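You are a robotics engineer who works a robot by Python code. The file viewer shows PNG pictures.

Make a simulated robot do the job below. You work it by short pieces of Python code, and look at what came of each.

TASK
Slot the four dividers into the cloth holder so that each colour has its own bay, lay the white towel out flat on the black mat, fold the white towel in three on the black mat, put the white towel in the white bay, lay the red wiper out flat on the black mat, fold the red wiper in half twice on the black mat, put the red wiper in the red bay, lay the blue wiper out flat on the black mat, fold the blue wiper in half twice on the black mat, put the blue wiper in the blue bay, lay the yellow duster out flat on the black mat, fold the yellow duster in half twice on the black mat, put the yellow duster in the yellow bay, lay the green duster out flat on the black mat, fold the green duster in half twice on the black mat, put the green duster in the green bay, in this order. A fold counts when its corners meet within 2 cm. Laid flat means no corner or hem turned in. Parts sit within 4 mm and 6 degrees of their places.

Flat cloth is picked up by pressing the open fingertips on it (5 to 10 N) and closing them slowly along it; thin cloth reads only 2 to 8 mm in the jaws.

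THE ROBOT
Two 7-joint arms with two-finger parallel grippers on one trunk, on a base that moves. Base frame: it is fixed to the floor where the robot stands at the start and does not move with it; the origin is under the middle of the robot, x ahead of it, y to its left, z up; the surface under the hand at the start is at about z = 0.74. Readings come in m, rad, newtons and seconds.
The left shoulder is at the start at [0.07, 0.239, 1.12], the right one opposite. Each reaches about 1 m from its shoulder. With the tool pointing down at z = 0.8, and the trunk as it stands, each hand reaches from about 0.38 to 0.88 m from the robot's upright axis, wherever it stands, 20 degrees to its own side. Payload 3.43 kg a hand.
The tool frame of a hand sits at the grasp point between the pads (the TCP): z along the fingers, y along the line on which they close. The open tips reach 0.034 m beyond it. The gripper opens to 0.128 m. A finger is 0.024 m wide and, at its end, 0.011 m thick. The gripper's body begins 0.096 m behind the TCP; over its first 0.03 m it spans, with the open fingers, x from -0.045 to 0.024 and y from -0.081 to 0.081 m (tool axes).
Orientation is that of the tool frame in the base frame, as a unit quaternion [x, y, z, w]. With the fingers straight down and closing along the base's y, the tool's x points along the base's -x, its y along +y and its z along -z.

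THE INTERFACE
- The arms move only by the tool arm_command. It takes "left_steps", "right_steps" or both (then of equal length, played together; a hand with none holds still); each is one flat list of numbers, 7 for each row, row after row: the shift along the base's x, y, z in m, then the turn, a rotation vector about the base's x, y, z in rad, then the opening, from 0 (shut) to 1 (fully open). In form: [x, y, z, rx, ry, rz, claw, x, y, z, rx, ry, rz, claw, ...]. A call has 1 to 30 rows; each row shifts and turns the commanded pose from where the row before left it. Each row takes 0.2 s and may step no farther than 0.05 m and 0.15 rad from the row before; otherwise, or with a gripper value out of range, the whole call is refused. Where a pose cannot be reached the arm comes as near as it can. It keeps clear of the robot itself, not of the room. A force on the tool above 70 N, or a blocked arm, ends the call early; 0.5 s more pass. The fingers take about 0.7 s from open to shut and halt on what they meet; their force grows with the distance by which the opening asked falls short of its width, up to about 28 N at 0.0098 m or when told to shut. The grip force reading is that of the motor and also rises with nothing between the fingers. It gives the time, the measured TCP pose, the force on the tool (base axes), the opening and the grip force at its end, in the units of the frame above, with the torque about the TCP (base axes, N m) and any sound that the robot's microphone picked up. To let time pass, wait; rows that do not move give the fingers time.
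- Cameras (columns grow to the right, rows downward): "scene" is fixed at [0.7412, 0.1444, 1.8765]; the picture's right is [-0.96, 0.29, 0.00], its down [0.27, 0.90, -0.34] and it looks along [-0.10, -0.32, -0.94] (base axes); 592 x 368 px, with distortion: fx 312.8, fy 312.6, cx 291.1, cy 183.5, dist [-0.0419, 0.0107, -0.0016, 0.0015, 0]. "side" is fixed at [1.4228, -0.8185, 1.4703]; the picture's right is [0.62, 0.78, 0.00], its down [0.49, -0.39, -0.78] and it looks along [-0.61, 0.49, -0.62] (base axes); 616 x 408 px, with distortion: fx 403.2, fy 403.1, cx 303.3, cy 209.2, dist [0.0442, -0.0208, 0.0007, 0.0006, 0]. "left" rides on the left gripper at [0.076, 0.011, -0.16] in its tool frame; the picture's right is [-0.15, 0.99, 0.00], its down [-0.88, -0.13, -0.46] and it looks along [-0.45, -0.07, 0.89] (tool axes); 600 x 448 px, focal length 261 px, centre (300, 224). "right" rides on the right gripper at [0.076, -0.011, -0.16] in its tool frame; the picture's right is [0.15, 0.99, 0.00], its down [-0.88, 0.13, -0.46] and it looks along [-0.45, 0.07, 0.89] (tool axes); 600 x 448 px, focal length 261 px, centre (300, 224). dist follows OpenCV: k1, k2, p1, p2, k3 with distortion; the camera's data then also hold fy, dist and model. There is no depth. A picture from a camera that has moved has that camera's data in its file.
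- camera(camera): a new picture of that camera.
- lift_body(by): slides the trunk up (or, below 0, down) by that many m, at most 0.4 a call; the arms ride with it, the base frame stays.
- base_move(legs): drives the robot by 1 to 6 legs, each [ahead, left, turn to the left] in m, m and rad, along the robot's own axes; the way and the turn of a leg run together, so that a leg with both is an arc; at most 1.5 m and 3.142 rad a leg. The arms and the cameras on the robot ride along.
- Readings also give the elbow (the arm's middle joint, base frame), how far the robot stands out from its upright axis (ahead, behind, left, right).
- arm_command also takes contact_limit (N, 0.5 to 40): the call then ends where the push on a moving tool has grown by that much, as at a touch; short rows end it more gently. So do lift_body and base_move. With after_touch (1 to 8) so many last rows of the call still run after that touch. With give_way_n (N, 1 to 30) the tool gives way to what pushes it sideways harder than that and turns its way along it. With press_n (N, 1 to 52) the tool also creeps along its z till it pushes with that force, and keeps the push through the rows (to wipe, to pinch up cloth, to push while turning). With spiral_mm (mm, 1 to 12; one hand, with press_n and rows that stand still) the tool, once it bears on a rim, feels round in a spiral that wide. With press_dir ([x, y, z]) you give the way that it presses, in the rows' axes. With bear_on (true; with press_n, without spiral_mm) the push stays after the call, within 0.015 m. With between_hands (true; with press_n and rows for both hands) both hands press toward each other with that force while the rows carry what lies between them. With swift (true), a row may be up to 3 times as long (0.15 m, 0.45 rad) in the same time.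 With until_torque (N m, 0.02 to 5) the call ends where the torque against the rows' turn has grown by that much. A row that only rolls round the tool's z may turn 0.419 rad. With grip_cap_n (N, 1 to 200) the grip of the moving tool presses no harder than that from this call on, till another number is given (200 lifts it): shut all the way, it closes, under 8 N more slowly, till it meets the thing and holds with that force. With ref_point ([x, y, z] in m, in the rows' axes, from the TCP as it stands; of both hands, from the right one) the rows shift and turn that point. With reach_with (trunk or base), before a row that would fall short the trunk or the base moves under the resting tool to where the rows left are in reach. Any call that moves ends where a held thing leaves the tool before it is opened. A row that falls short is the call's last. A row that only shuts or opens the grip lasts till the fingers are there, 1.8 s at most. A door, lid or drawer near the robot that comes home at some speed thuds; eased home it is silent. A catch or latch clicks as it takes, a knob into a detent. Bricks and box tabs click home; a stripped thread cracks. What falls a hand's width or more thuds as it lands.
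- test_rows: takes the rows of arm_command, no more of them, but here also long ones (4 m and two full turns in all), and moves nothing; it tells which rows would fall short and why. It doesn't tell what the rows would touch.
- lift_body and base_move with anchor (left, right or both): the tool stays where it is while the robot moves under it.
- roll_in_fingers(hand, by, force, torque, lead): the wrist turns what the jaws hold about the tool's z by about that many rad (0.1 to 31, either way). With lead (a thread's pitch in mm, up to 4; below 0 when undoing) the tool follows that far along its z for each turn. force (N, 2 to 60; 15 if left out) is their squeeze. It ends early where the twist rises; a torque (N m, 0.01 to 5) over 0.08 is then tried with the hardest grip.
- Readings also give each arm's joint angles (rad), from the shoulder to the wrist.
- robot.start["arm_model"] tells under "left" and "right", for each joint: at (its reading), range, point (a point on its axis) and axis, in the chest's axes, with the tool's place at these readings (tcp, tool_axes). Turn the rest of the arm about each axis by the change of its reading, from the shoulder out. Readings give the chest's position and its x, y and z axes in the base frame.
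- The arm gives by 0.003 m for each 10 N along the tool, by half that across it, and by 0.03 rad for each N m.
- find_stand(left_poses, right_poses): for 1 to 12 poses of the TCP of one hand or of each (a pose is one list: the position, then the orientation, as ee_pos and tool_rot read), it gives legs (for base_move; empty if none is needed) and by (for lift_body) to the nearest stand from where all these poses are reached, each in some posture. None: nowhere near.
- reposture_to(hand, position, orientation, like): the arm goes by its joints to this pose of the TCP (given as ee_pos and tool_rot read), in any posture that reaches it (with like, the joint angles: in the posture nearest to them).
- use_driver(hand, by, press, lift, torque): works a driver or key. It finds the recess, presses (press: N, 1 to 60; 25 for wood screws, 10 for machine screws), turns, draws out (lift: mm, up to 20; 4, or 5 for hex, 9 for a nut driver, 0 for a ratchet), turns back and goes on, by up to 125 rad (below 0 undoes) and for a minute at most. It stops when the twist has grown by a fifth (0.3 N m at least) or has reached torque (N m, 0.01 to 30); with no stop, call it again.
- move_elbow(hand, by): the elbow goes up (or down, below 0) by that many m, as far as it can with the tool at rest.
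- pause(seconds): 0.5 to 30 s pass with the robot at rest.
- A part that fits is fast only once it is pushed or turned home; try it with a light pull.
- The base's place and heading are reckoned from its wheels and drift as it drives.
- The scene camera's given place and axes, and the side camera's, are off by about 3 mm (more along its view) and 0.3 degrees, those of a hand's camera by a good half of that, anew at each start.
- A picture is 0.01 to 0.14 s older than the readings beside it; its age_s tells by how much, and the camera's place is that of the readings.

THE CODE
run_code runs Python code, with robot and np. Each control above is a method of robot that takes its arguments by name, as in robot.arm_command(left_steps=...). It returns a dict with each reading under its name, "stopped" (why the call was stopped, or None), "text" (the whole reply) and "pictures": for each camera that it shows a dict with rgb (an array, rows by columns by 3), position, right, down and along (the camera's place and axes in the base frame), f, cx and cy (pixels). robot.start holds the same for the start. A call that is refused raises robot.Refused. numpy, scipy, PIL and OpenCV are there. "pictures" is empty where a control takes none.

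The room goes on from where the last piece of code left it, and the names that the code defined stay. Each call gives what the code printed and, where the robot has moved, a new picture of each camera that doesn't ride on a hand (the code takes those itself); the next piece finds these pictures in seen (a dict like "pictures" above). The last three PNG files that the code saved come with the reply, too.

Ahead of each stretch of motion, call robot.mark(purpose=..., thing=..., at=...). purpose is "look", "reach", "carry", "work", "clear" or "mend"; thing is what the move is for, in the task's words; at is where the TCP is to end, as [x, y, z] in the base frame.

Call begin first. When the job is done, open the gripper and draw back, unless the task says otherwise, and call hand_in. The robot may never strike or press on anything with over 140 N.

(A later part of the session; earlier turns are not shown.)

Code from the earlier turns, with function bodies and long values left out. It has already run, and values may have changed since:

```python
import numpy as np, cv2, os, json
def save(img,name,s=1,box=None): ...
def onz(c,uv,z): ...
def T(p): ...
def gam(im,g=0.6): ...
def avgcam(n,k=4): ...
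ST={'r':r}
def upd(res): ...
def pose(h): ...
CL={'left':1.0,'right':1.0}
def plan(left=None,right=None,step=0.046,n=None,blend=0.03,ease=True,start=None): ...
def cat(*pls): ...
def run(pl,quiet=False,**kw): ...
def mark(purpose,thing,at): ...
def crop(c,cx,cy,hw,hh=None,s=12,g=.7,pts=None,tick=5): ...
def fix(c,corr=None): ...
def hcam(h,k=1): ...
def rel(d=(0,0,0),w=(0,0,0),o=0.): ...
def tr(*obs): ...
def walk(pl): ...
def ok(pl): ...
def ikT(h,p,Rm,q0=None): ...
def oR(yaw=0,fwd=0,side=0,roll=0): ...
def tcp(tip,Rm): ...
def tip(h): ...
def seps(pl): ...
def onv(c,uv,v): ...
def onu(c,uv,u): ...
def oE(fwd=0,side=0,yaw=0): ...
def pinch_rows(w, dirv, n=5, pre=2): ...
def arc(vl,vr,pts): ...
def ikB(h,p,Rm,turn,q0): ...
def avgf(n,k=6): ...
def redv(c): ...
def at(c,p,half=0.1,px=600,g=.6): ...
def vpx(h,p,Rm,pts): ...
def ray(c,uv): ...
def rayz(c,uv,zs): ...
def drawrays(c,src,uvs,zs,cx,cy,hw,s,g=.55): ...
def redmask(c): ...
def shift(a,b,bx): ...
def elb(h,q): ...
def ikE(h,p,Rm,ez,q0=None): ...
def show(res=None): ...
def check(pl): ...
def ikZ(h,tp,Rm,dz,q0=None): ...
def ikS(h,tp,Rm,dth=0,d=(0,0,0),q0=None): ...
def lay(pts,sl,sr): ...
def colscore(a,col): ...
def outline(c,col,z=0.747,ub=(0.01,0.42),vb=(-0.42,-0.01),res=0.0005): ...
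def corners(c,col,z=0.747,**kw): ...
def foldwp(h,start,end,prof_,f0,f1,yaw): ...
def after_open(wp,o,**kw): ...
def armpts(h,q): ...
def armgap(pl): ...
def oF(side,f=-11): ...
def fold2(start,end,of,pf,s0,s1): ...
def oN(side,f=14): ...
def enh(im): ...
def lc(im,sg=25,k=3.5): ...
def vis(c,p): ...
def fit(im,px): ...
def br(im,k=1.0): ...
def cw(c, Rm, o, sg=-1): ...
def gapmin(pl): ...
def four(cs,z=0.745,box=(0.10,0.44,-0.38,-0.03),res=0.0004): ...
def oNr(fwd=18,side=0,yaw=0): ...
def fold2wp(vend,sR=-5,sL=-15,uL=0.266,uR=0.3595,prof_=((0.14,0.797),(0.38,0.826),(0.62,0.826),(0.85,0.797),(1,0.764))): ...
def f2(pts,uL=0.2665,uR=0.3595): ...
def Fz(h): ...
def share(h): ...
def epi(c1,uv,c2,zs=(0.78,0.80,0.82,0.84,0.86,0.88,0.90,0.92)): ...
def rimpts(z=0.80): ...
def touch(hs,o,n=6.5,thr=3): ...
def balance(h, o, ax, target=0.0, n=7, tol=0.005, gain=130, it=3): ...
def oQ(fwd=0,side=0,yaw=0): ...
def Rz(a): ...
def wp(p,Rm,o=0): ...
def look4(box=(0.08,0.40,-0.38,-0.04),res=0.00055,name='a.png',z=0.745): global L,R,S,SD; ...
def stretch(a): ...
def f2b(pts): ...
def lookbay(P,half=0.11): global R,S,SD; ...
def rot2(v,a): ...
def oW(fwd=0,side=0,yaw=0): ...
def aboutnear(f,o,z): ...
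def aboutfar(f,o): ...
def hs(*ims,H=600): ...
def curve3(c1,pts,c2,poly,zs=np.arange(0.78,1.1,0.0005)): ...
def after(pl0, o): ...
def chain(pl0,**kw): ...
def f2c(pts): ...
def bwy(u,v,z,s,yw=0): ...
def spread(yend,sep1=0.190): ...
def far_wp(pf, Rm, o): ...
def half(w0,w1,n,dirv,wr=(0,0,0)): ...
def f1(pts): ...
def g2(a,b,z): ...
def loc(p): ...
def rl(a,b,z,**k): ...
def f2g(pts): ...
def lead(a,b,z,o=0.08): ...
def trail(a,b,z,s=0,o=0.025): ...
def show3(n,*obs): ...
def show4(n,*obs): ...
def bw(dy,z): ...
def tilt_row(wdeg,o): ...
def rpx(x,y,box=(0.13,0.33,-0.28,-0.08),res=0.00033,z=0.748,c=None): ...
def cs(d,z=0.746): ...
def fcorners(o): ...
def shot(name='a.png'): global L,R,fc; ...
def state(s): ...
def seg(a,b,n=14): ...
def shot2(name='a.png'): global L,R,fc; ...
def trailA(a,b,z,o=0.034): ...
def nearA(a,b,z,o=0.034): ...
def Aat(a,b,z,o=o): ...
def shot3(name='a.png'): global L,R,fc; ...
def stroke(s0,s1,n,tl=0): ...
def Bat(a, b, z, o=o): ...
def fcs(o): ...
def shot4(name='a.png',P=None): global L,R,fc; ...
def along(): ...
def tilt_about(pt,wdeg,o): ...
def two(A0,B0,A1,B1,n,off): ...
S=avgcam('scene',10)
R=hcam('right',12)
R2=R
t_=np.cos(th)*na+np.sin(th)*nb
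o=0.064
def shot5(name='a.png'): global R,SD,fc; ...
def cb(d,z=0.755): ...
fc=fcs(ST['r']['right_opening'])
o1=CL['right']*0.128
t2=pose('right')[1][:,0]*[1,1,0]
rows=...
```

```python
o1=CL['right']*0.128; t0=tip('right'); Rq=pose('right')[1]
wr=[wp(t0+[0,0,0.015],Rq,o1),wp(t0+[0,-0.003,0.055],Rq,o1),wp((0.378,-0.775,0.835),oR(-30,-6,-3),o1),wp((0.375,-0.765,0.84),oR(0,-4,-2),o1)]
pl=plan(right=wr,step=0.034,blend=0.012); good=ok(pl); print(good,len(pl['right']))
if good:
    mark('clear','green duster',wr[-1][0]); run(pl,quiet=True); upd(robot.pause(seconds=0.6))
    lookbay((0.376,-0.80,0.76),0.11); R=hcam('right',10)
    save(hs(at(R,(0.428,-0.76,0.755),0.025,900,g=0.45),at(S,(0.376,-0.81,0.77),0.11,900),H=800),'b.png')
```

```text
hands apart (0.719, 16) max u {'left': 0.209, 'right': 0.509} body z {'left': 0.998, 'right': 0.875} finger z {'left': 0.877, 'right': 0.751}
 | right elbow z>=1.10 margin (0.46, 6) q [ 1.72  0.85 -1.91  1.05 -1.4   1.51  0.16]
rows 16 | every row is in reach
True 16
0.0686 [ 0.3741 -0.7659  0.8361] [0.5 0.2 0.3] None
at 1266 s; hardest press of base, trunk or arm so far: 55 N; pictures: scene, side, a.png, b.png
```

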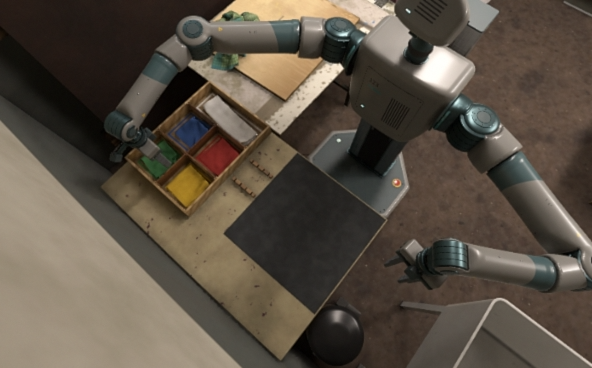

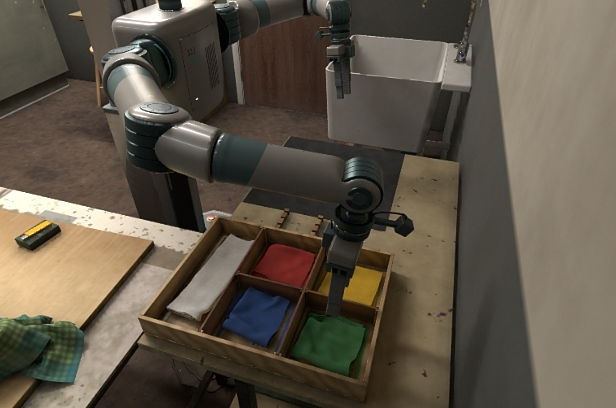

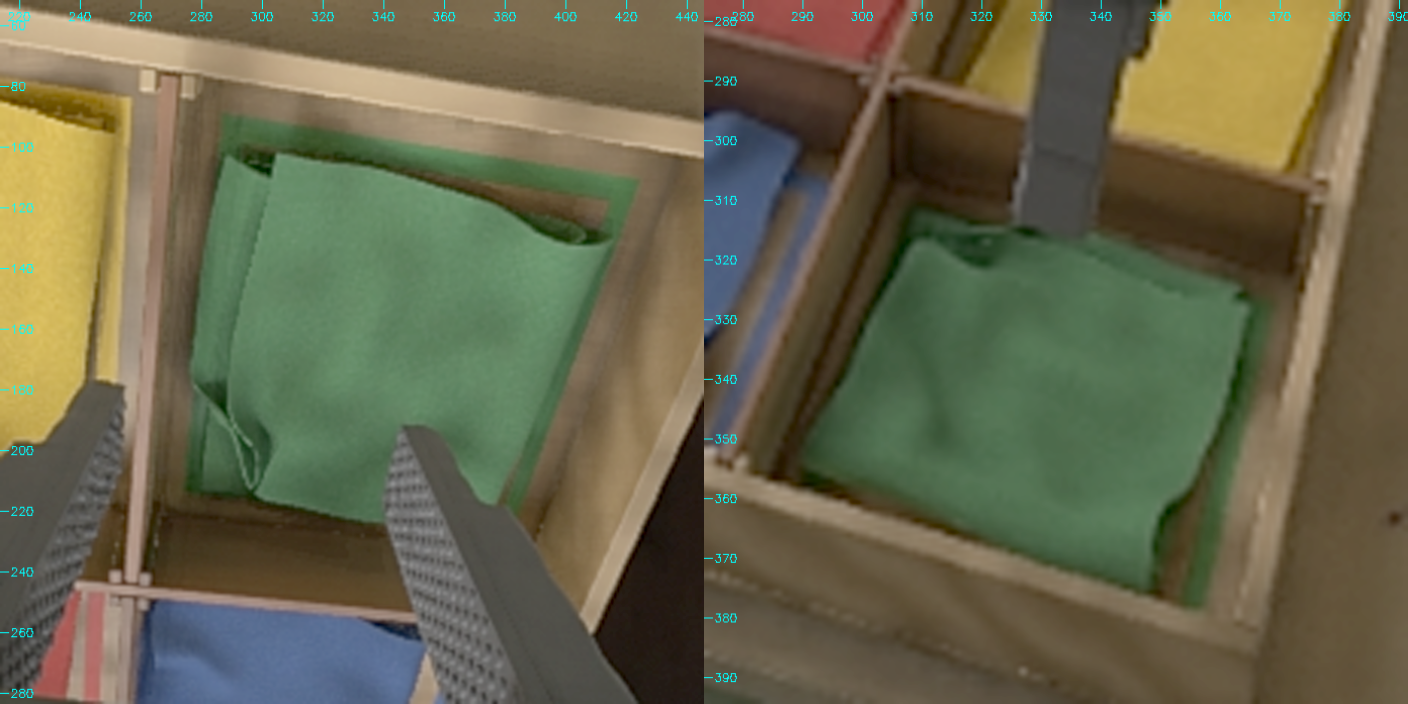

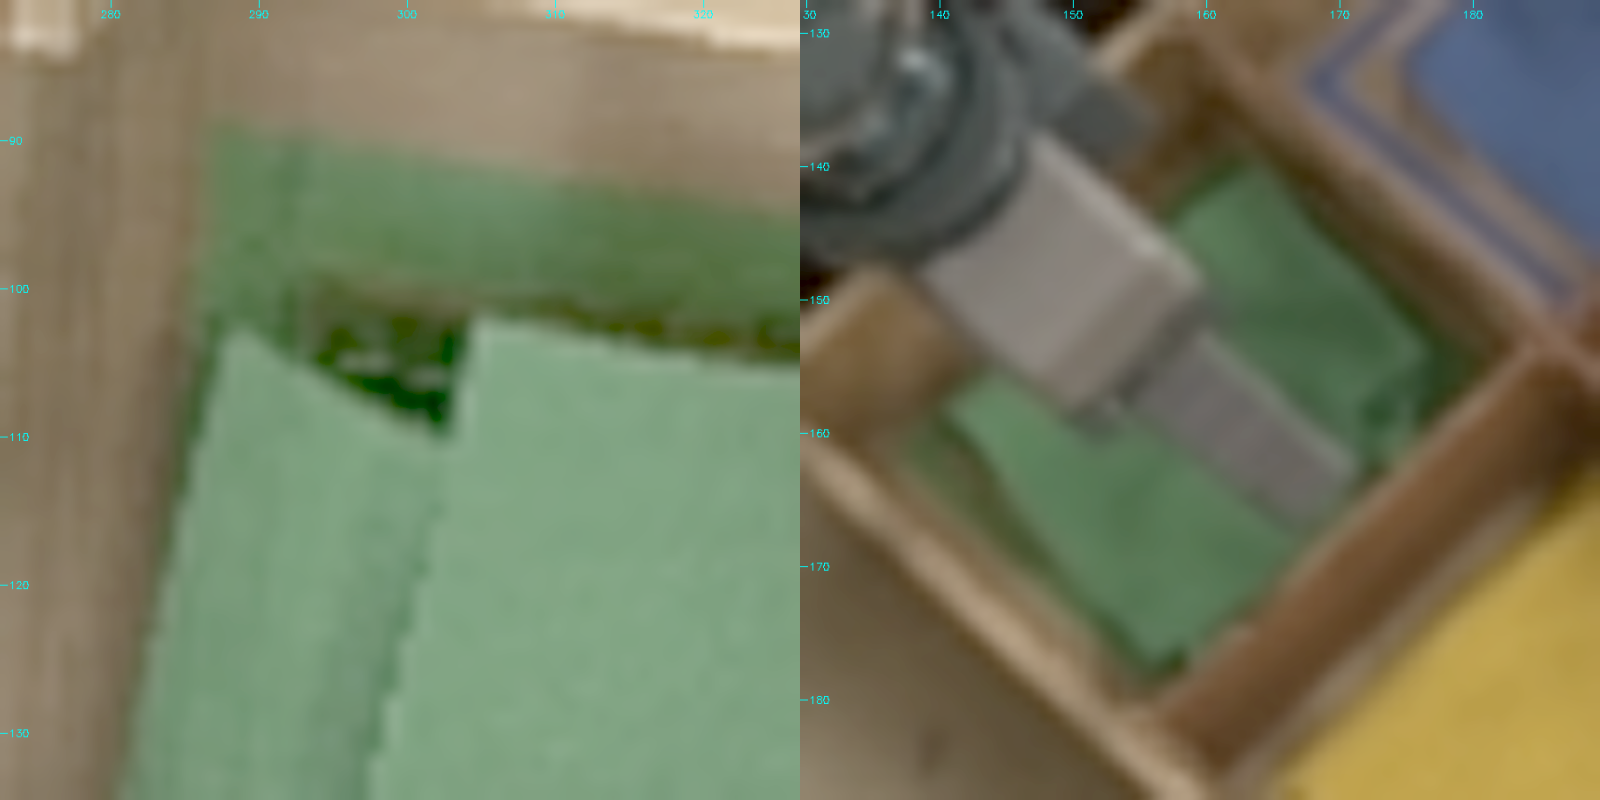

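```python
R3=R; SD=avgcam('side',16)
print(T(fix(R)['position']))
for z in (0.752,0.757,0.762): cb(dict(C4=(304.3,101.7),C3=(287.7,102.3),Clow=(295,104.5),botc=(279.5,213),topc=(296.5,213)),z)
print('C4',tr((R,(304.3,101.7)),(SD,(364.8,328))),'C3',tr((R,(287.7,102.3)),(SD,(363.8,324))))
save(hs(stretch(crop(R,298,106,14,s=32,g=0.4)),crop(SD,360,330,12,s=36,g=0.45),H=880),'a.png')
```

```text
[ 0.463  -0.7449  1.0233]
{'C4': array([ 0.4343, -0.7627,  0.752 ]), 'C3': array([ 0.4315, -0.7472,  0.752 ]), 'Clow': array([ 0.4306, -0.7544,  0.752 ]), 'botc': array([ 0.311 , -0.7526,  0.752 ]), 'topc': array([ 0.3137, -0.7726,  0.752 ])}
{'C4': array([ 0.4348, -0.7624,  0.757 ]), 'C3': array([ 0.4321, -0.7472,  0.757 ]), 'Clow': array([ 0.4312, -0.7542,  0.757 ]), 'botc': array([ 0.3138, -0.7525,  0.757 ]), 'topc': array([ 0.3164, -0.7721,  0.757 ])}
{'C4': array([ 0.4354, -0.7621,  0.762 ]), 'C3': array([ 0.4327, -0.7472,  0.762 ]), 'Clow': array([ 0.4318, -0.754 ,  0.762 ]), 'botc': array([ 0.3166, -0.7523,  0.762 ]), 'topc': array([ 0.3192, -0.7716,  0.762 ])}
C4 (array([ 0.4339, -0.762 ,  0.7616]), [1.75, 0.73]) C3 (array([ 0.4299, -0.7471,  0.7533]), [2.08, 0.89])
at 1266 s; hardest press of base, trunk or arm so far: 55 N; pictures: a.png
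```

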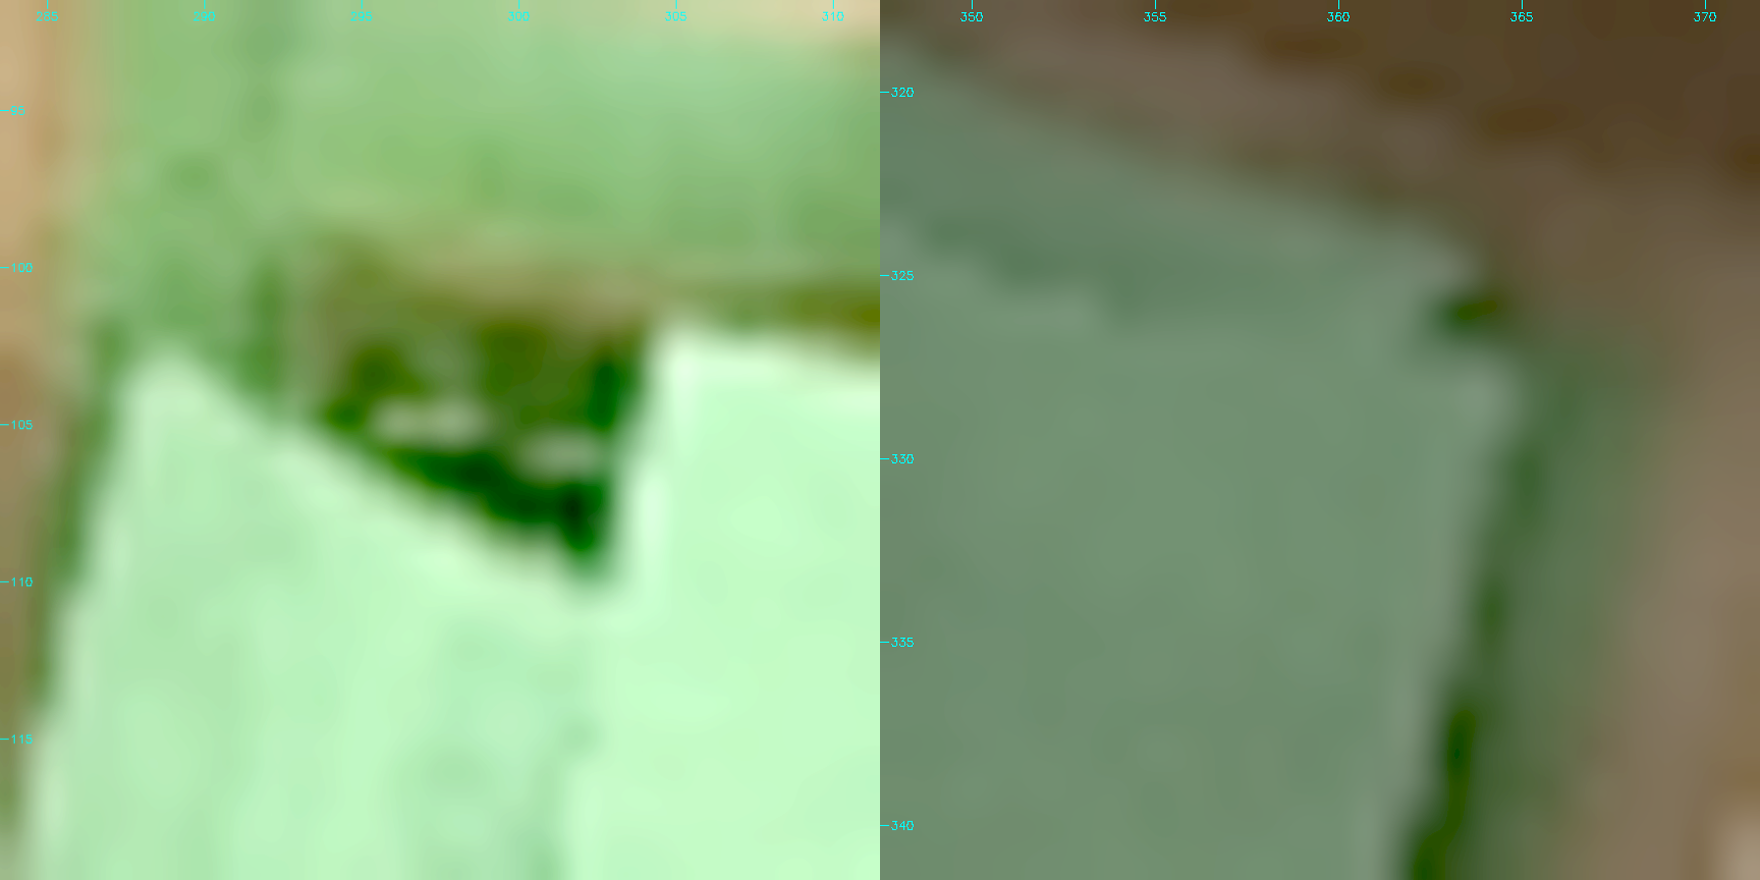

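```python
save(hs(stretch(crop(R,395,125,24,s=18,g=0.45)),stretch(crop(R2,385,143,24,s=18,g=0.45)),H=860),'a.png')
for nm,uv in (('outer',(415.7,130)),('inner',(406.3,128.5))):
    print(nm,[T(onz(fix(R),np.array(uv,float),z)).round(4) for z in (0.756,0.762)])
print(tr((R,(415.7,130)),(R2,(402,149))),tr((R,(406.3,128.5)),(R2,(393.8,145.5))))
```

```text
outer [array([ 0.4255, -0.8769,  0.756 ]), array([ 0.4263, -0.874 ,  0.762 ])]
inner [array([ 0.4255, -0.867 ,  0.756 ]), array([ 0.4264, -0.8642,  0.762 ])]
(array([ 0.4294, -0.864 ,  0.7875]), [2.73, 2.86]) (array([ 0.425 , -0.8695,  0.7566]), [2.64, 2.75])
at 1266 s; hardest press of base, trunk or arm so far: 55 N; pictures: a.png
```

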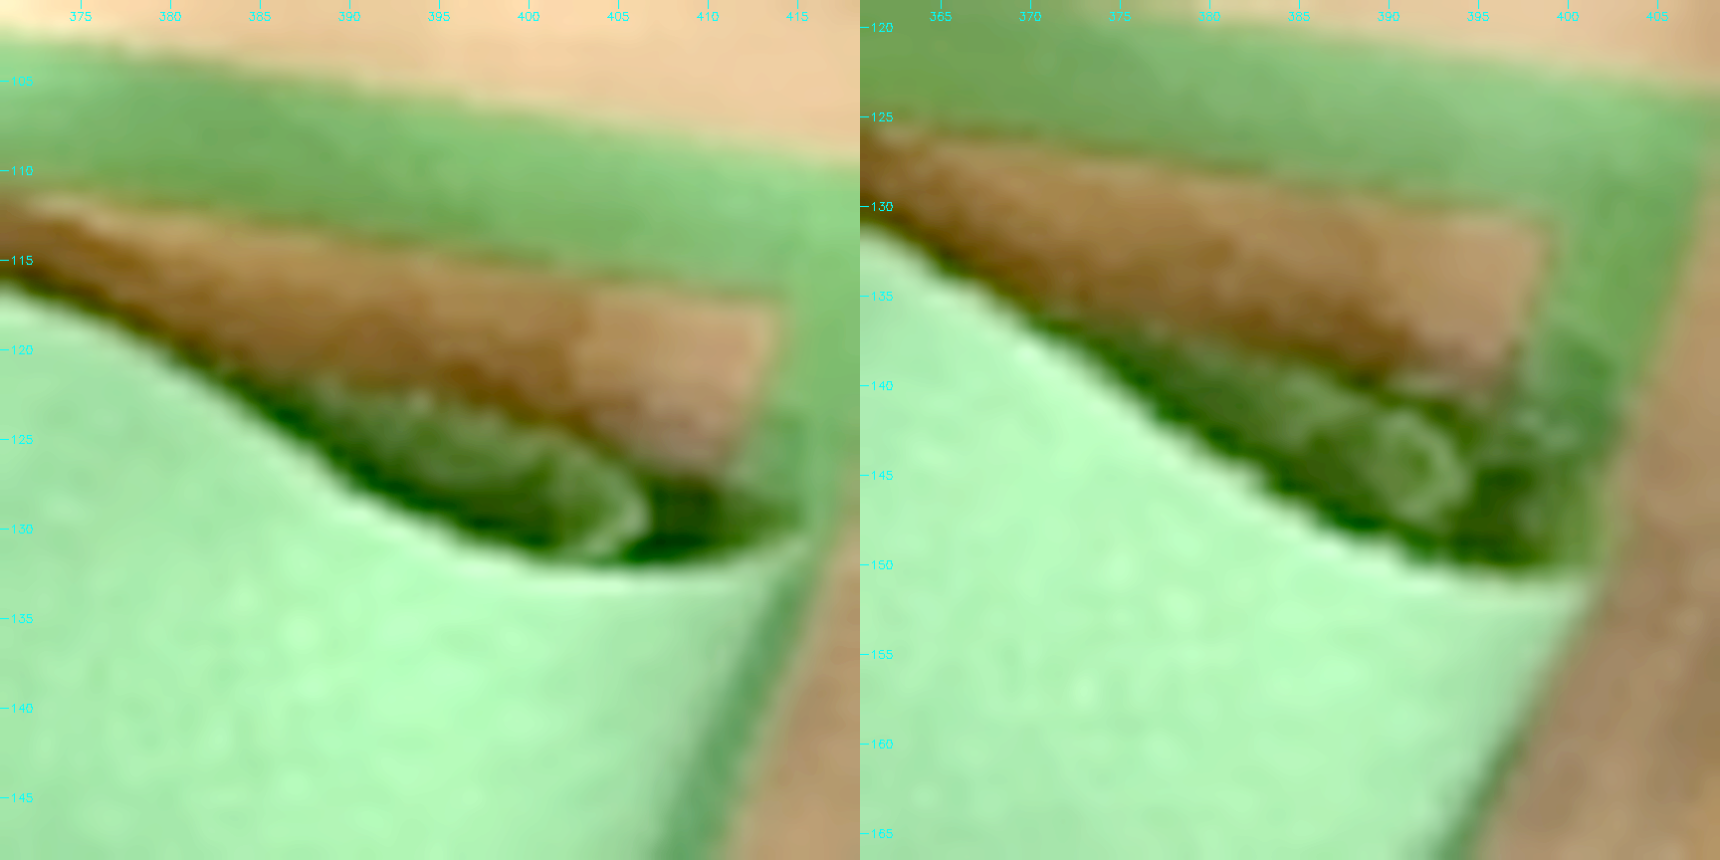

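```python
S=avgcam('scene',8); SD=avgcam('side',8)
save(hs(gam(cv2.resize(R['rgb'],None,fx=2.5,fy=2.5,interpolation=cv2.INTER_CUBIC),0.7),H=1120),'a.png')
save(hs(at(SD,(0.23,-0.735,0.77),0.27,1000),at(S,(0.23,-0.735,0.77),0.27,1000),H=900),'b.png')
```

```text
at 1266 s; hardest press of base, trunk or arm so far: 55 N; pictures: a.png, b.png
```

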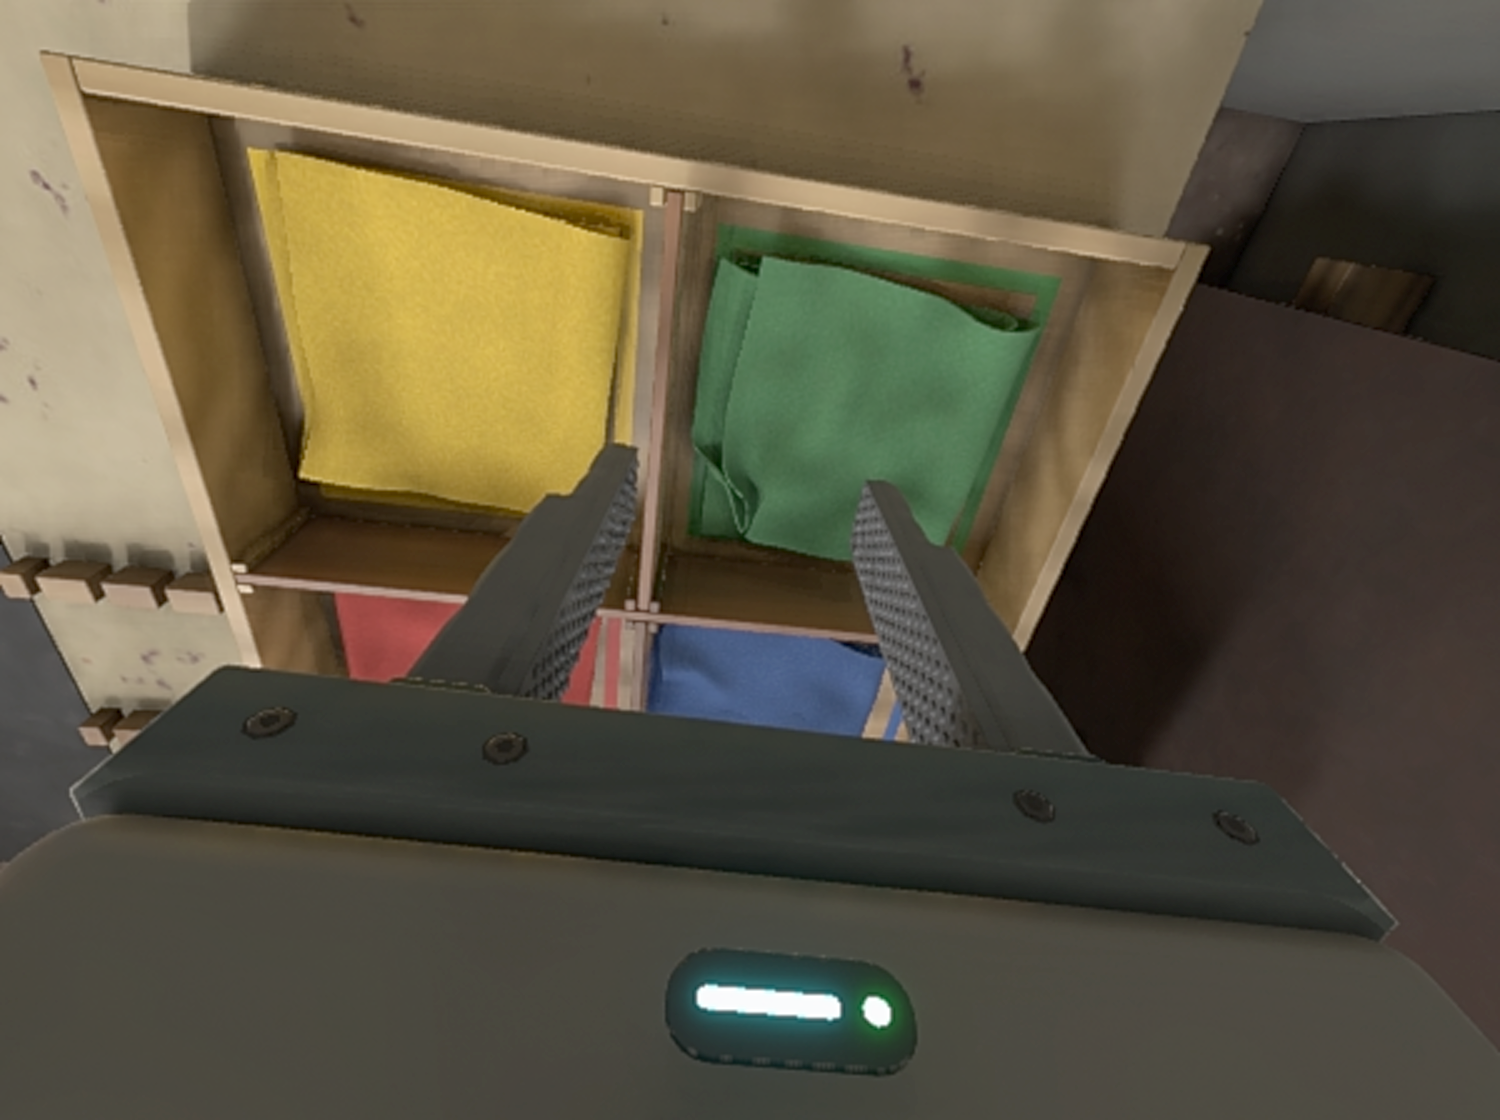

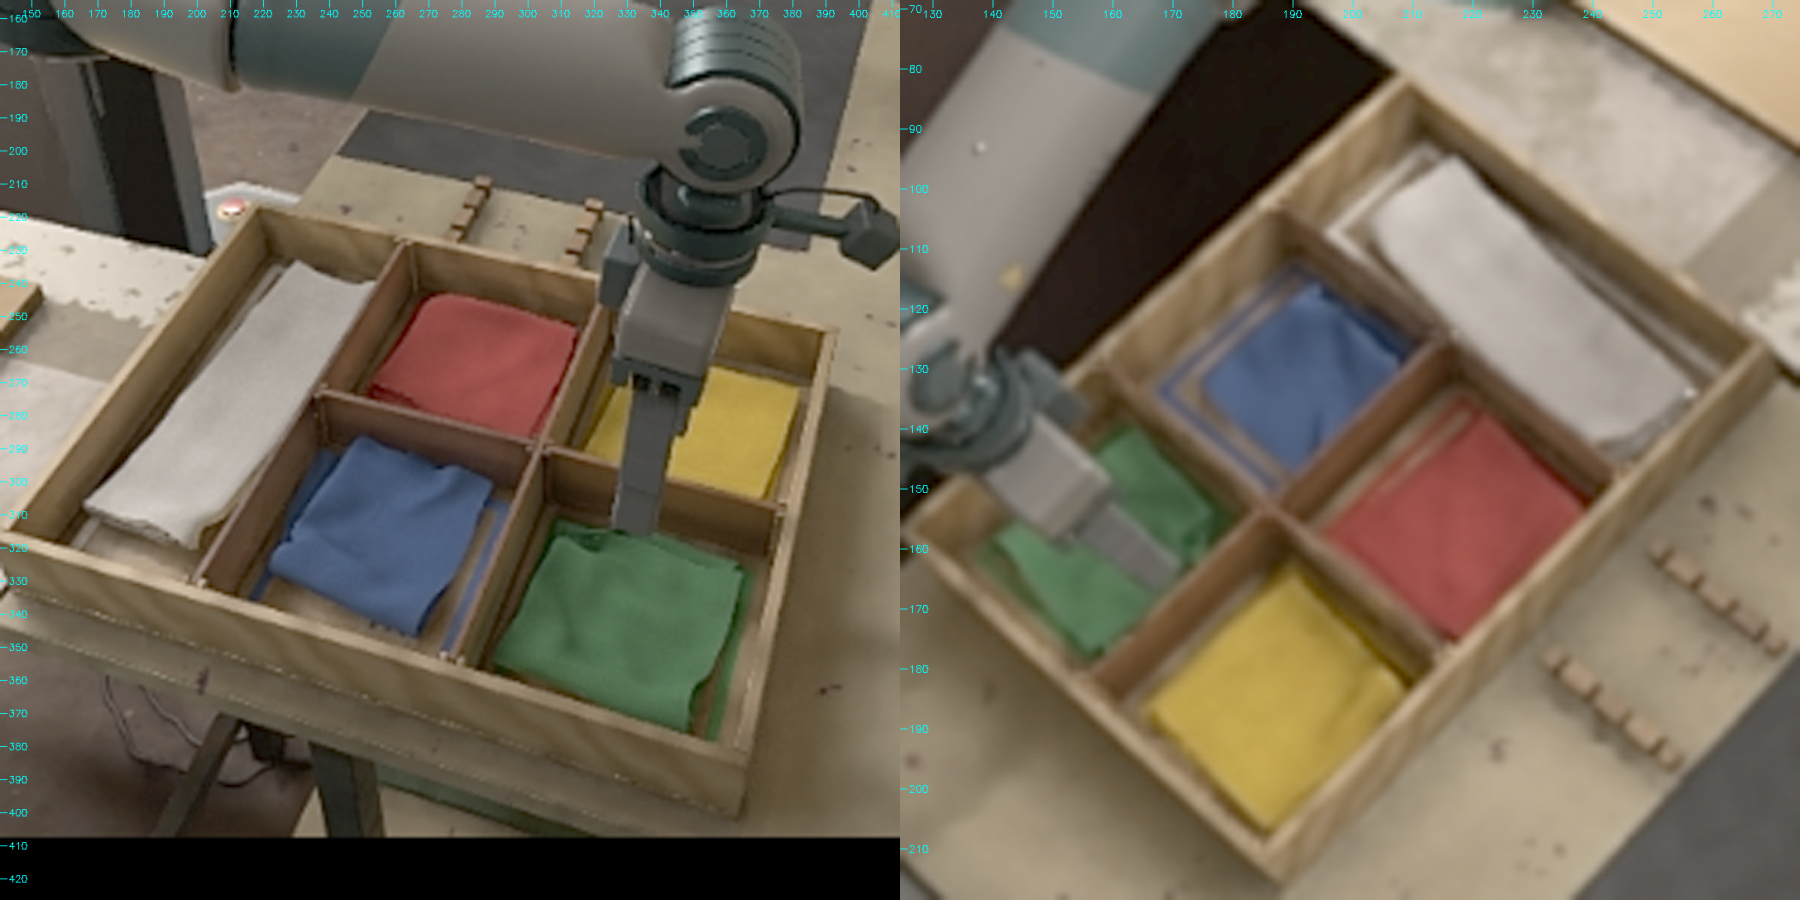

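```python
import inspect
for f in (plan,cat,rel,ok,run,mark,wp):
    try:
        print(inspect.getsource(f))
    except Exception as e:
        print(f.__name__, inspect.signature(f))
print(tip('right'),tip('left'))
wr=[wp((0.30,-0.70,0.93),oR(0,0,0),0.10),wp((0.20,-0.45,0.96),oR(0,0,0),0.128)]
pl=plan(right=wr)
print(type(pl), {k:np.array(v).shape for k,v in pl.items()} if isinstance(pl,dict) else pl)
print(ok(pl))
```

```text
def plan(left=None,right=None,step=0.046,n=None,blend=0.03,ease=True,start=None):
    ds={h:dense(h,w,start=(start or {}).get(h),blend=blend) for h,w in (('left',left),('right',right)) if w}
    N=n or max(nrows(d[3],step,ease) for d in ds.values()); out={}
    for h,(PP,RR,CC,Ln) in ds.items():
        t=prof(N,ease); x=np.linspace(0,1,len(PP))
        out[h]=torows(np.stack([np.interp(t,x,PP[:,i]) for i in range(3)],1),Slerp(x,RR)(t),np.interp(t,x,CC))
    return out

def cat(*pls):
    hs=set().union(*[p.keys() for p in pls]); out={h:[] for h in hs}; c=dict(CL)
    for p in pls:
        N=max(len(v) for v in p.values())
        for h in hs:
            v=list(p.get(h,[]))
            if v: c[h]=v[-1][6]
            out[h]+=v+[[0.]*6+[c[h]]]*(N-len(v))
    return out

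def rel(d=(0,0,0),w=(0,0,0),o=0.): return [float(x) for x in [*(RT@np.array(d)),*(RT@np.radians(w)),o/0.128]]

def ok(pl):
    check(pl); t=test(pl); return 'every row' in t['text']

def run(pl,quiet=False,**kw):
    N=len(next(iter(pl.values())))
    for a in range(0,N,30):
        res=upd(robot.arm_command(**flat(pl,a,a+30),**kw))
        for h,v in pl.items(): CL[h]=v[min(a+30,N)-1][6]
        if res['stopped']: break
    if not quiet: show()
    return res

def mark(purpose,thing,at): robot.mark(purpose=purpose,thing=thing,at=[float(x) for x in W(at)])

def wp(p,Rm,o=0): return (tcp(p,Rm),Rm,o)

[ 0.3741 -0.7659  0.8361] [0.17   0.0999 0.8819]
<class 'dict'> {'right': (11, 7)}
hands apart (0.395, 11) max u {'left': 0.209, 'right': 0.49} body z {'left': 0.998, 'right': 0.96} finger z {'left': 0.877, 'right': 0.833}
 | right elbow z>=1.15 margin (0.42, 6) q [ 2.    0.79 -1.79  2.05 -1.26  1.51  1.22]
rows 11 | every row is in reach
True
at 1266 s; hardest press of base, trunk or arm so far: 55 N; pictures: scene, side
```

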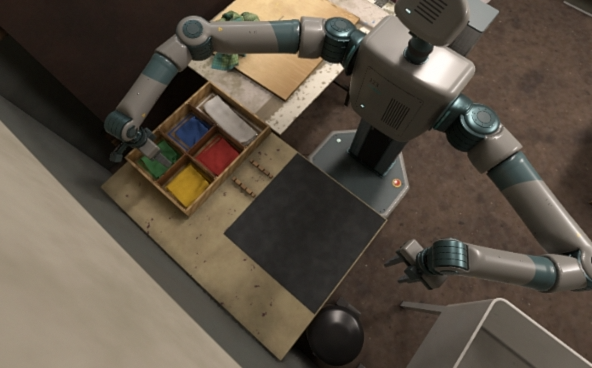

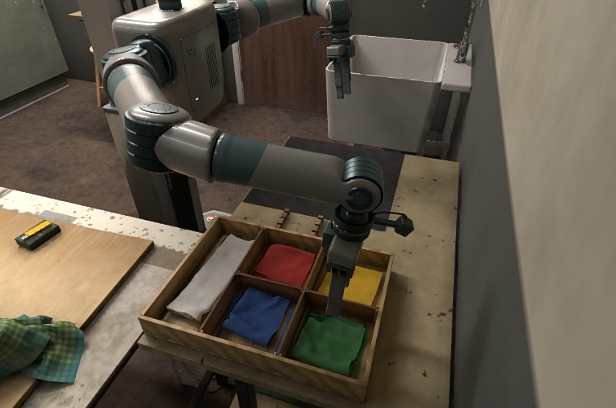

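```python
N=len(pl['right'])
c0=CL['left']
pl2={'right':pl['right'],'left':[[0.]*6+[float(c0+(1-c0)*(i+1)/N)] for i in range(N)]}
if ok(pl2):
    mark('clear','green duster',wr[-1][0])
    res=run(pl2,quiet=True)
    print(res['stopped']); print(tip('right'),tip('left'))
    print(res['text'][:900])
from PIL import Image
for n in ('side','scene'):
    ims=[robot.camera(camera=n)['pictures'][n]['rgb'].astype(float) for _ in range(6)]
    im=np.mean(ims,0).astype(np.uint8)
    crop=im[205:408,125:410] if n=='side' else im[65:230,115:290]
    k=4 if n=='side' else 6
    Image.fromarray(crop).resize((crop.shape[1]*k,crop.shape[0]*k),Image.LANCZOS).save(f'final_{n}.png')
```

```text
hands apart (0.395, 11) max u {'left': 0.209, 'right': 0.49} body z {'left': 0.998, 'right': 0.96} finger z {'left': 0.874, 'right': 0.833}
 | right elbow z>=1.15 margin (0.42, 6) q [ 2.    0.79 -1.79  2.05 -1.26  1.51  1.22] | left elbow z>=1.12 margin (0.24, 4) q [ 1.6   1.24 -1.49  2.28  1.57 -1.48  0.87]
rows 11 | every row is in reach
None
[ 0.2004 -0.4502  0.961 ] [0.17   0.1007 0.8815]
clock: 1269.4
left_ee_pos: [0.4083, 0.1666, 0.9149]
left_tool_rot: [-0.199, 0.976, -0.018, 0.09]
left_contact_force: [-0.5, 0.4, 0.6]
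left_torque: [0.0, 0.02, -0.01]
left_opening: 0.128
left_gripper_force: 0.2
left_joint angles: [1.606, 1.248, -1.487, 2.286, 1.571, -1.487, 0.871]
left_elbow: [0.0508, 0.2862, 1.1221]
right_ee_pos: [0.7431, -0.2765, 0.995]
right_tool_rot: [0.958, 0.287, 0.0, 0.0]
right_contact_force: [0.4, 1.1, 0.3]
right_torque: [0.02, 0.0, 0.0]
right_opening: 0.1267
right_gripper_force: 0.0
right_joint angles: [2.004, 0.792, -1.784, 2.063, -1.262, 1.518, 1.223]
right_elbow: [0.7907, -0.6145, 1.2413]
left joints allow a turn about the tool's z of: [3.84, -2.094]
right joints allow a turn about the tool's z of: [2.094, -4.189]
trunk travel left (down, up): [-0.591, 0.349]
robot x, y, heading: [0.1941, -0.3751, 0.577]
stands out: [0.613, 0.299, 0.709, 0.597]
chest position:
at 1269 s; hardest press of base, trunk or arm so far: 55 N; pictures: scene, side, final_side.png, final_scene.png
```

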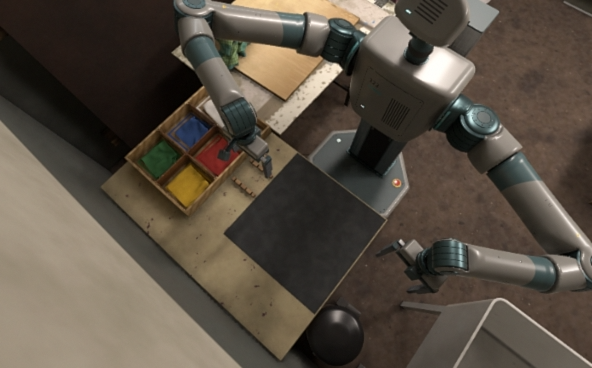

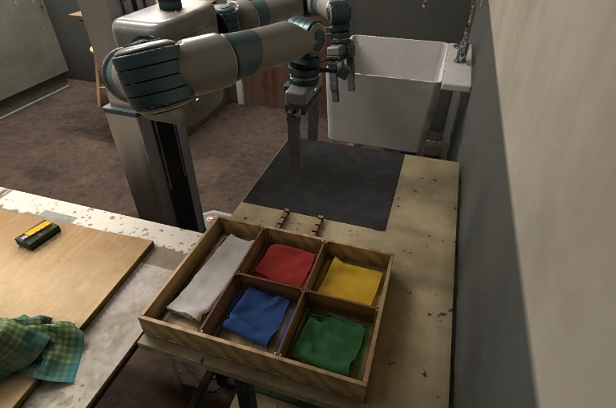

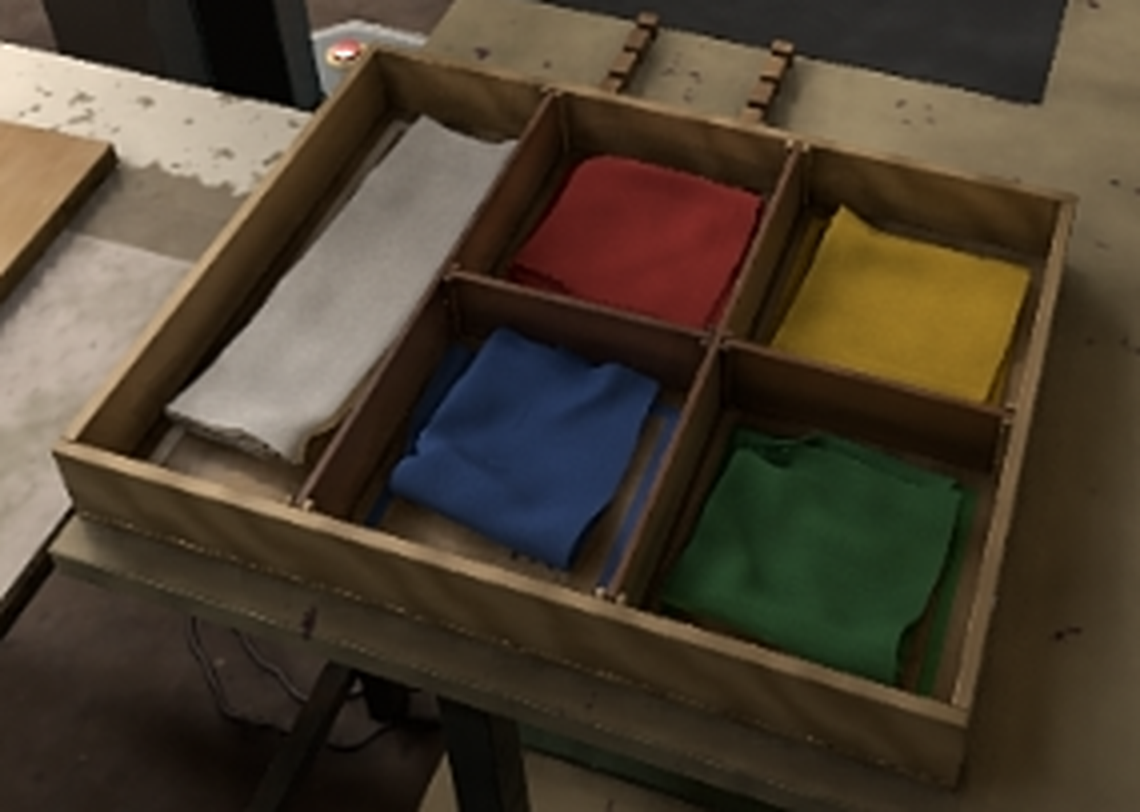

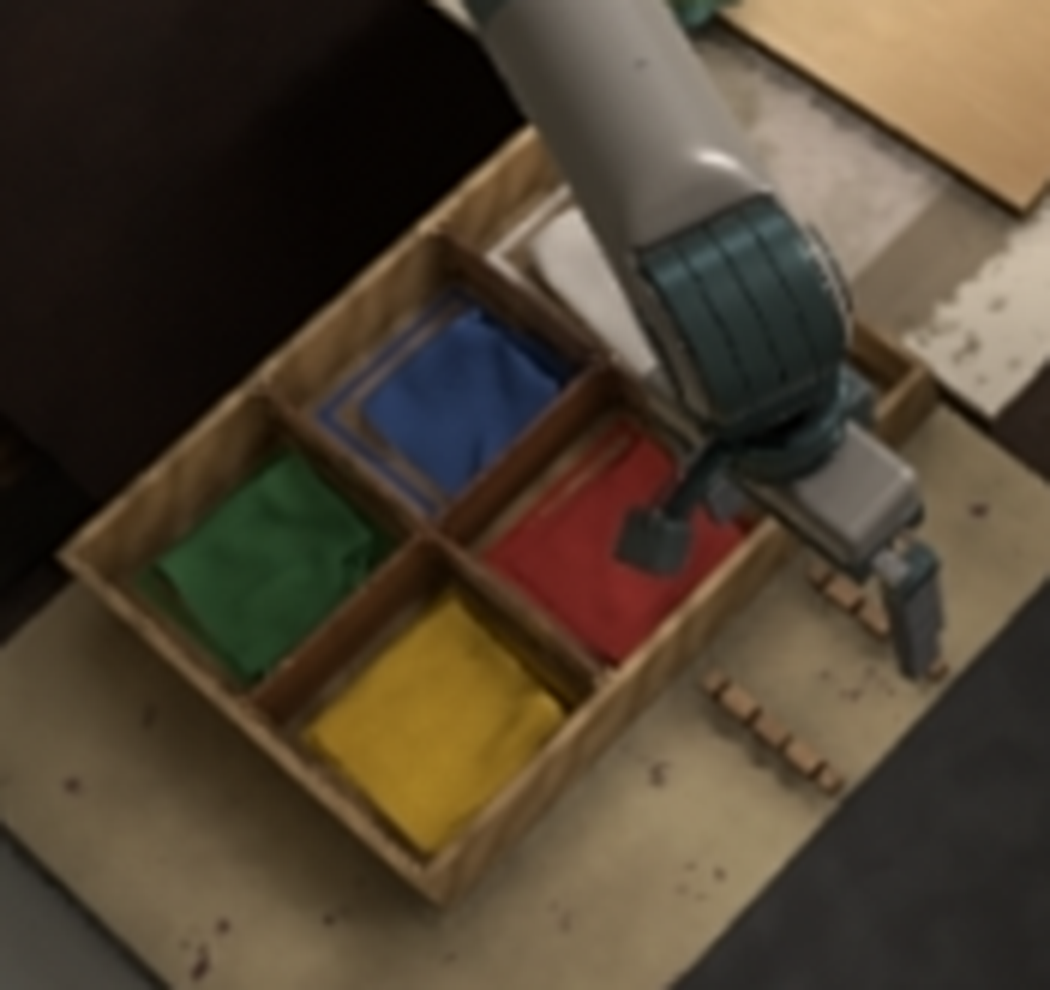

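Request:
hand_in()

```text
Handed in.
```

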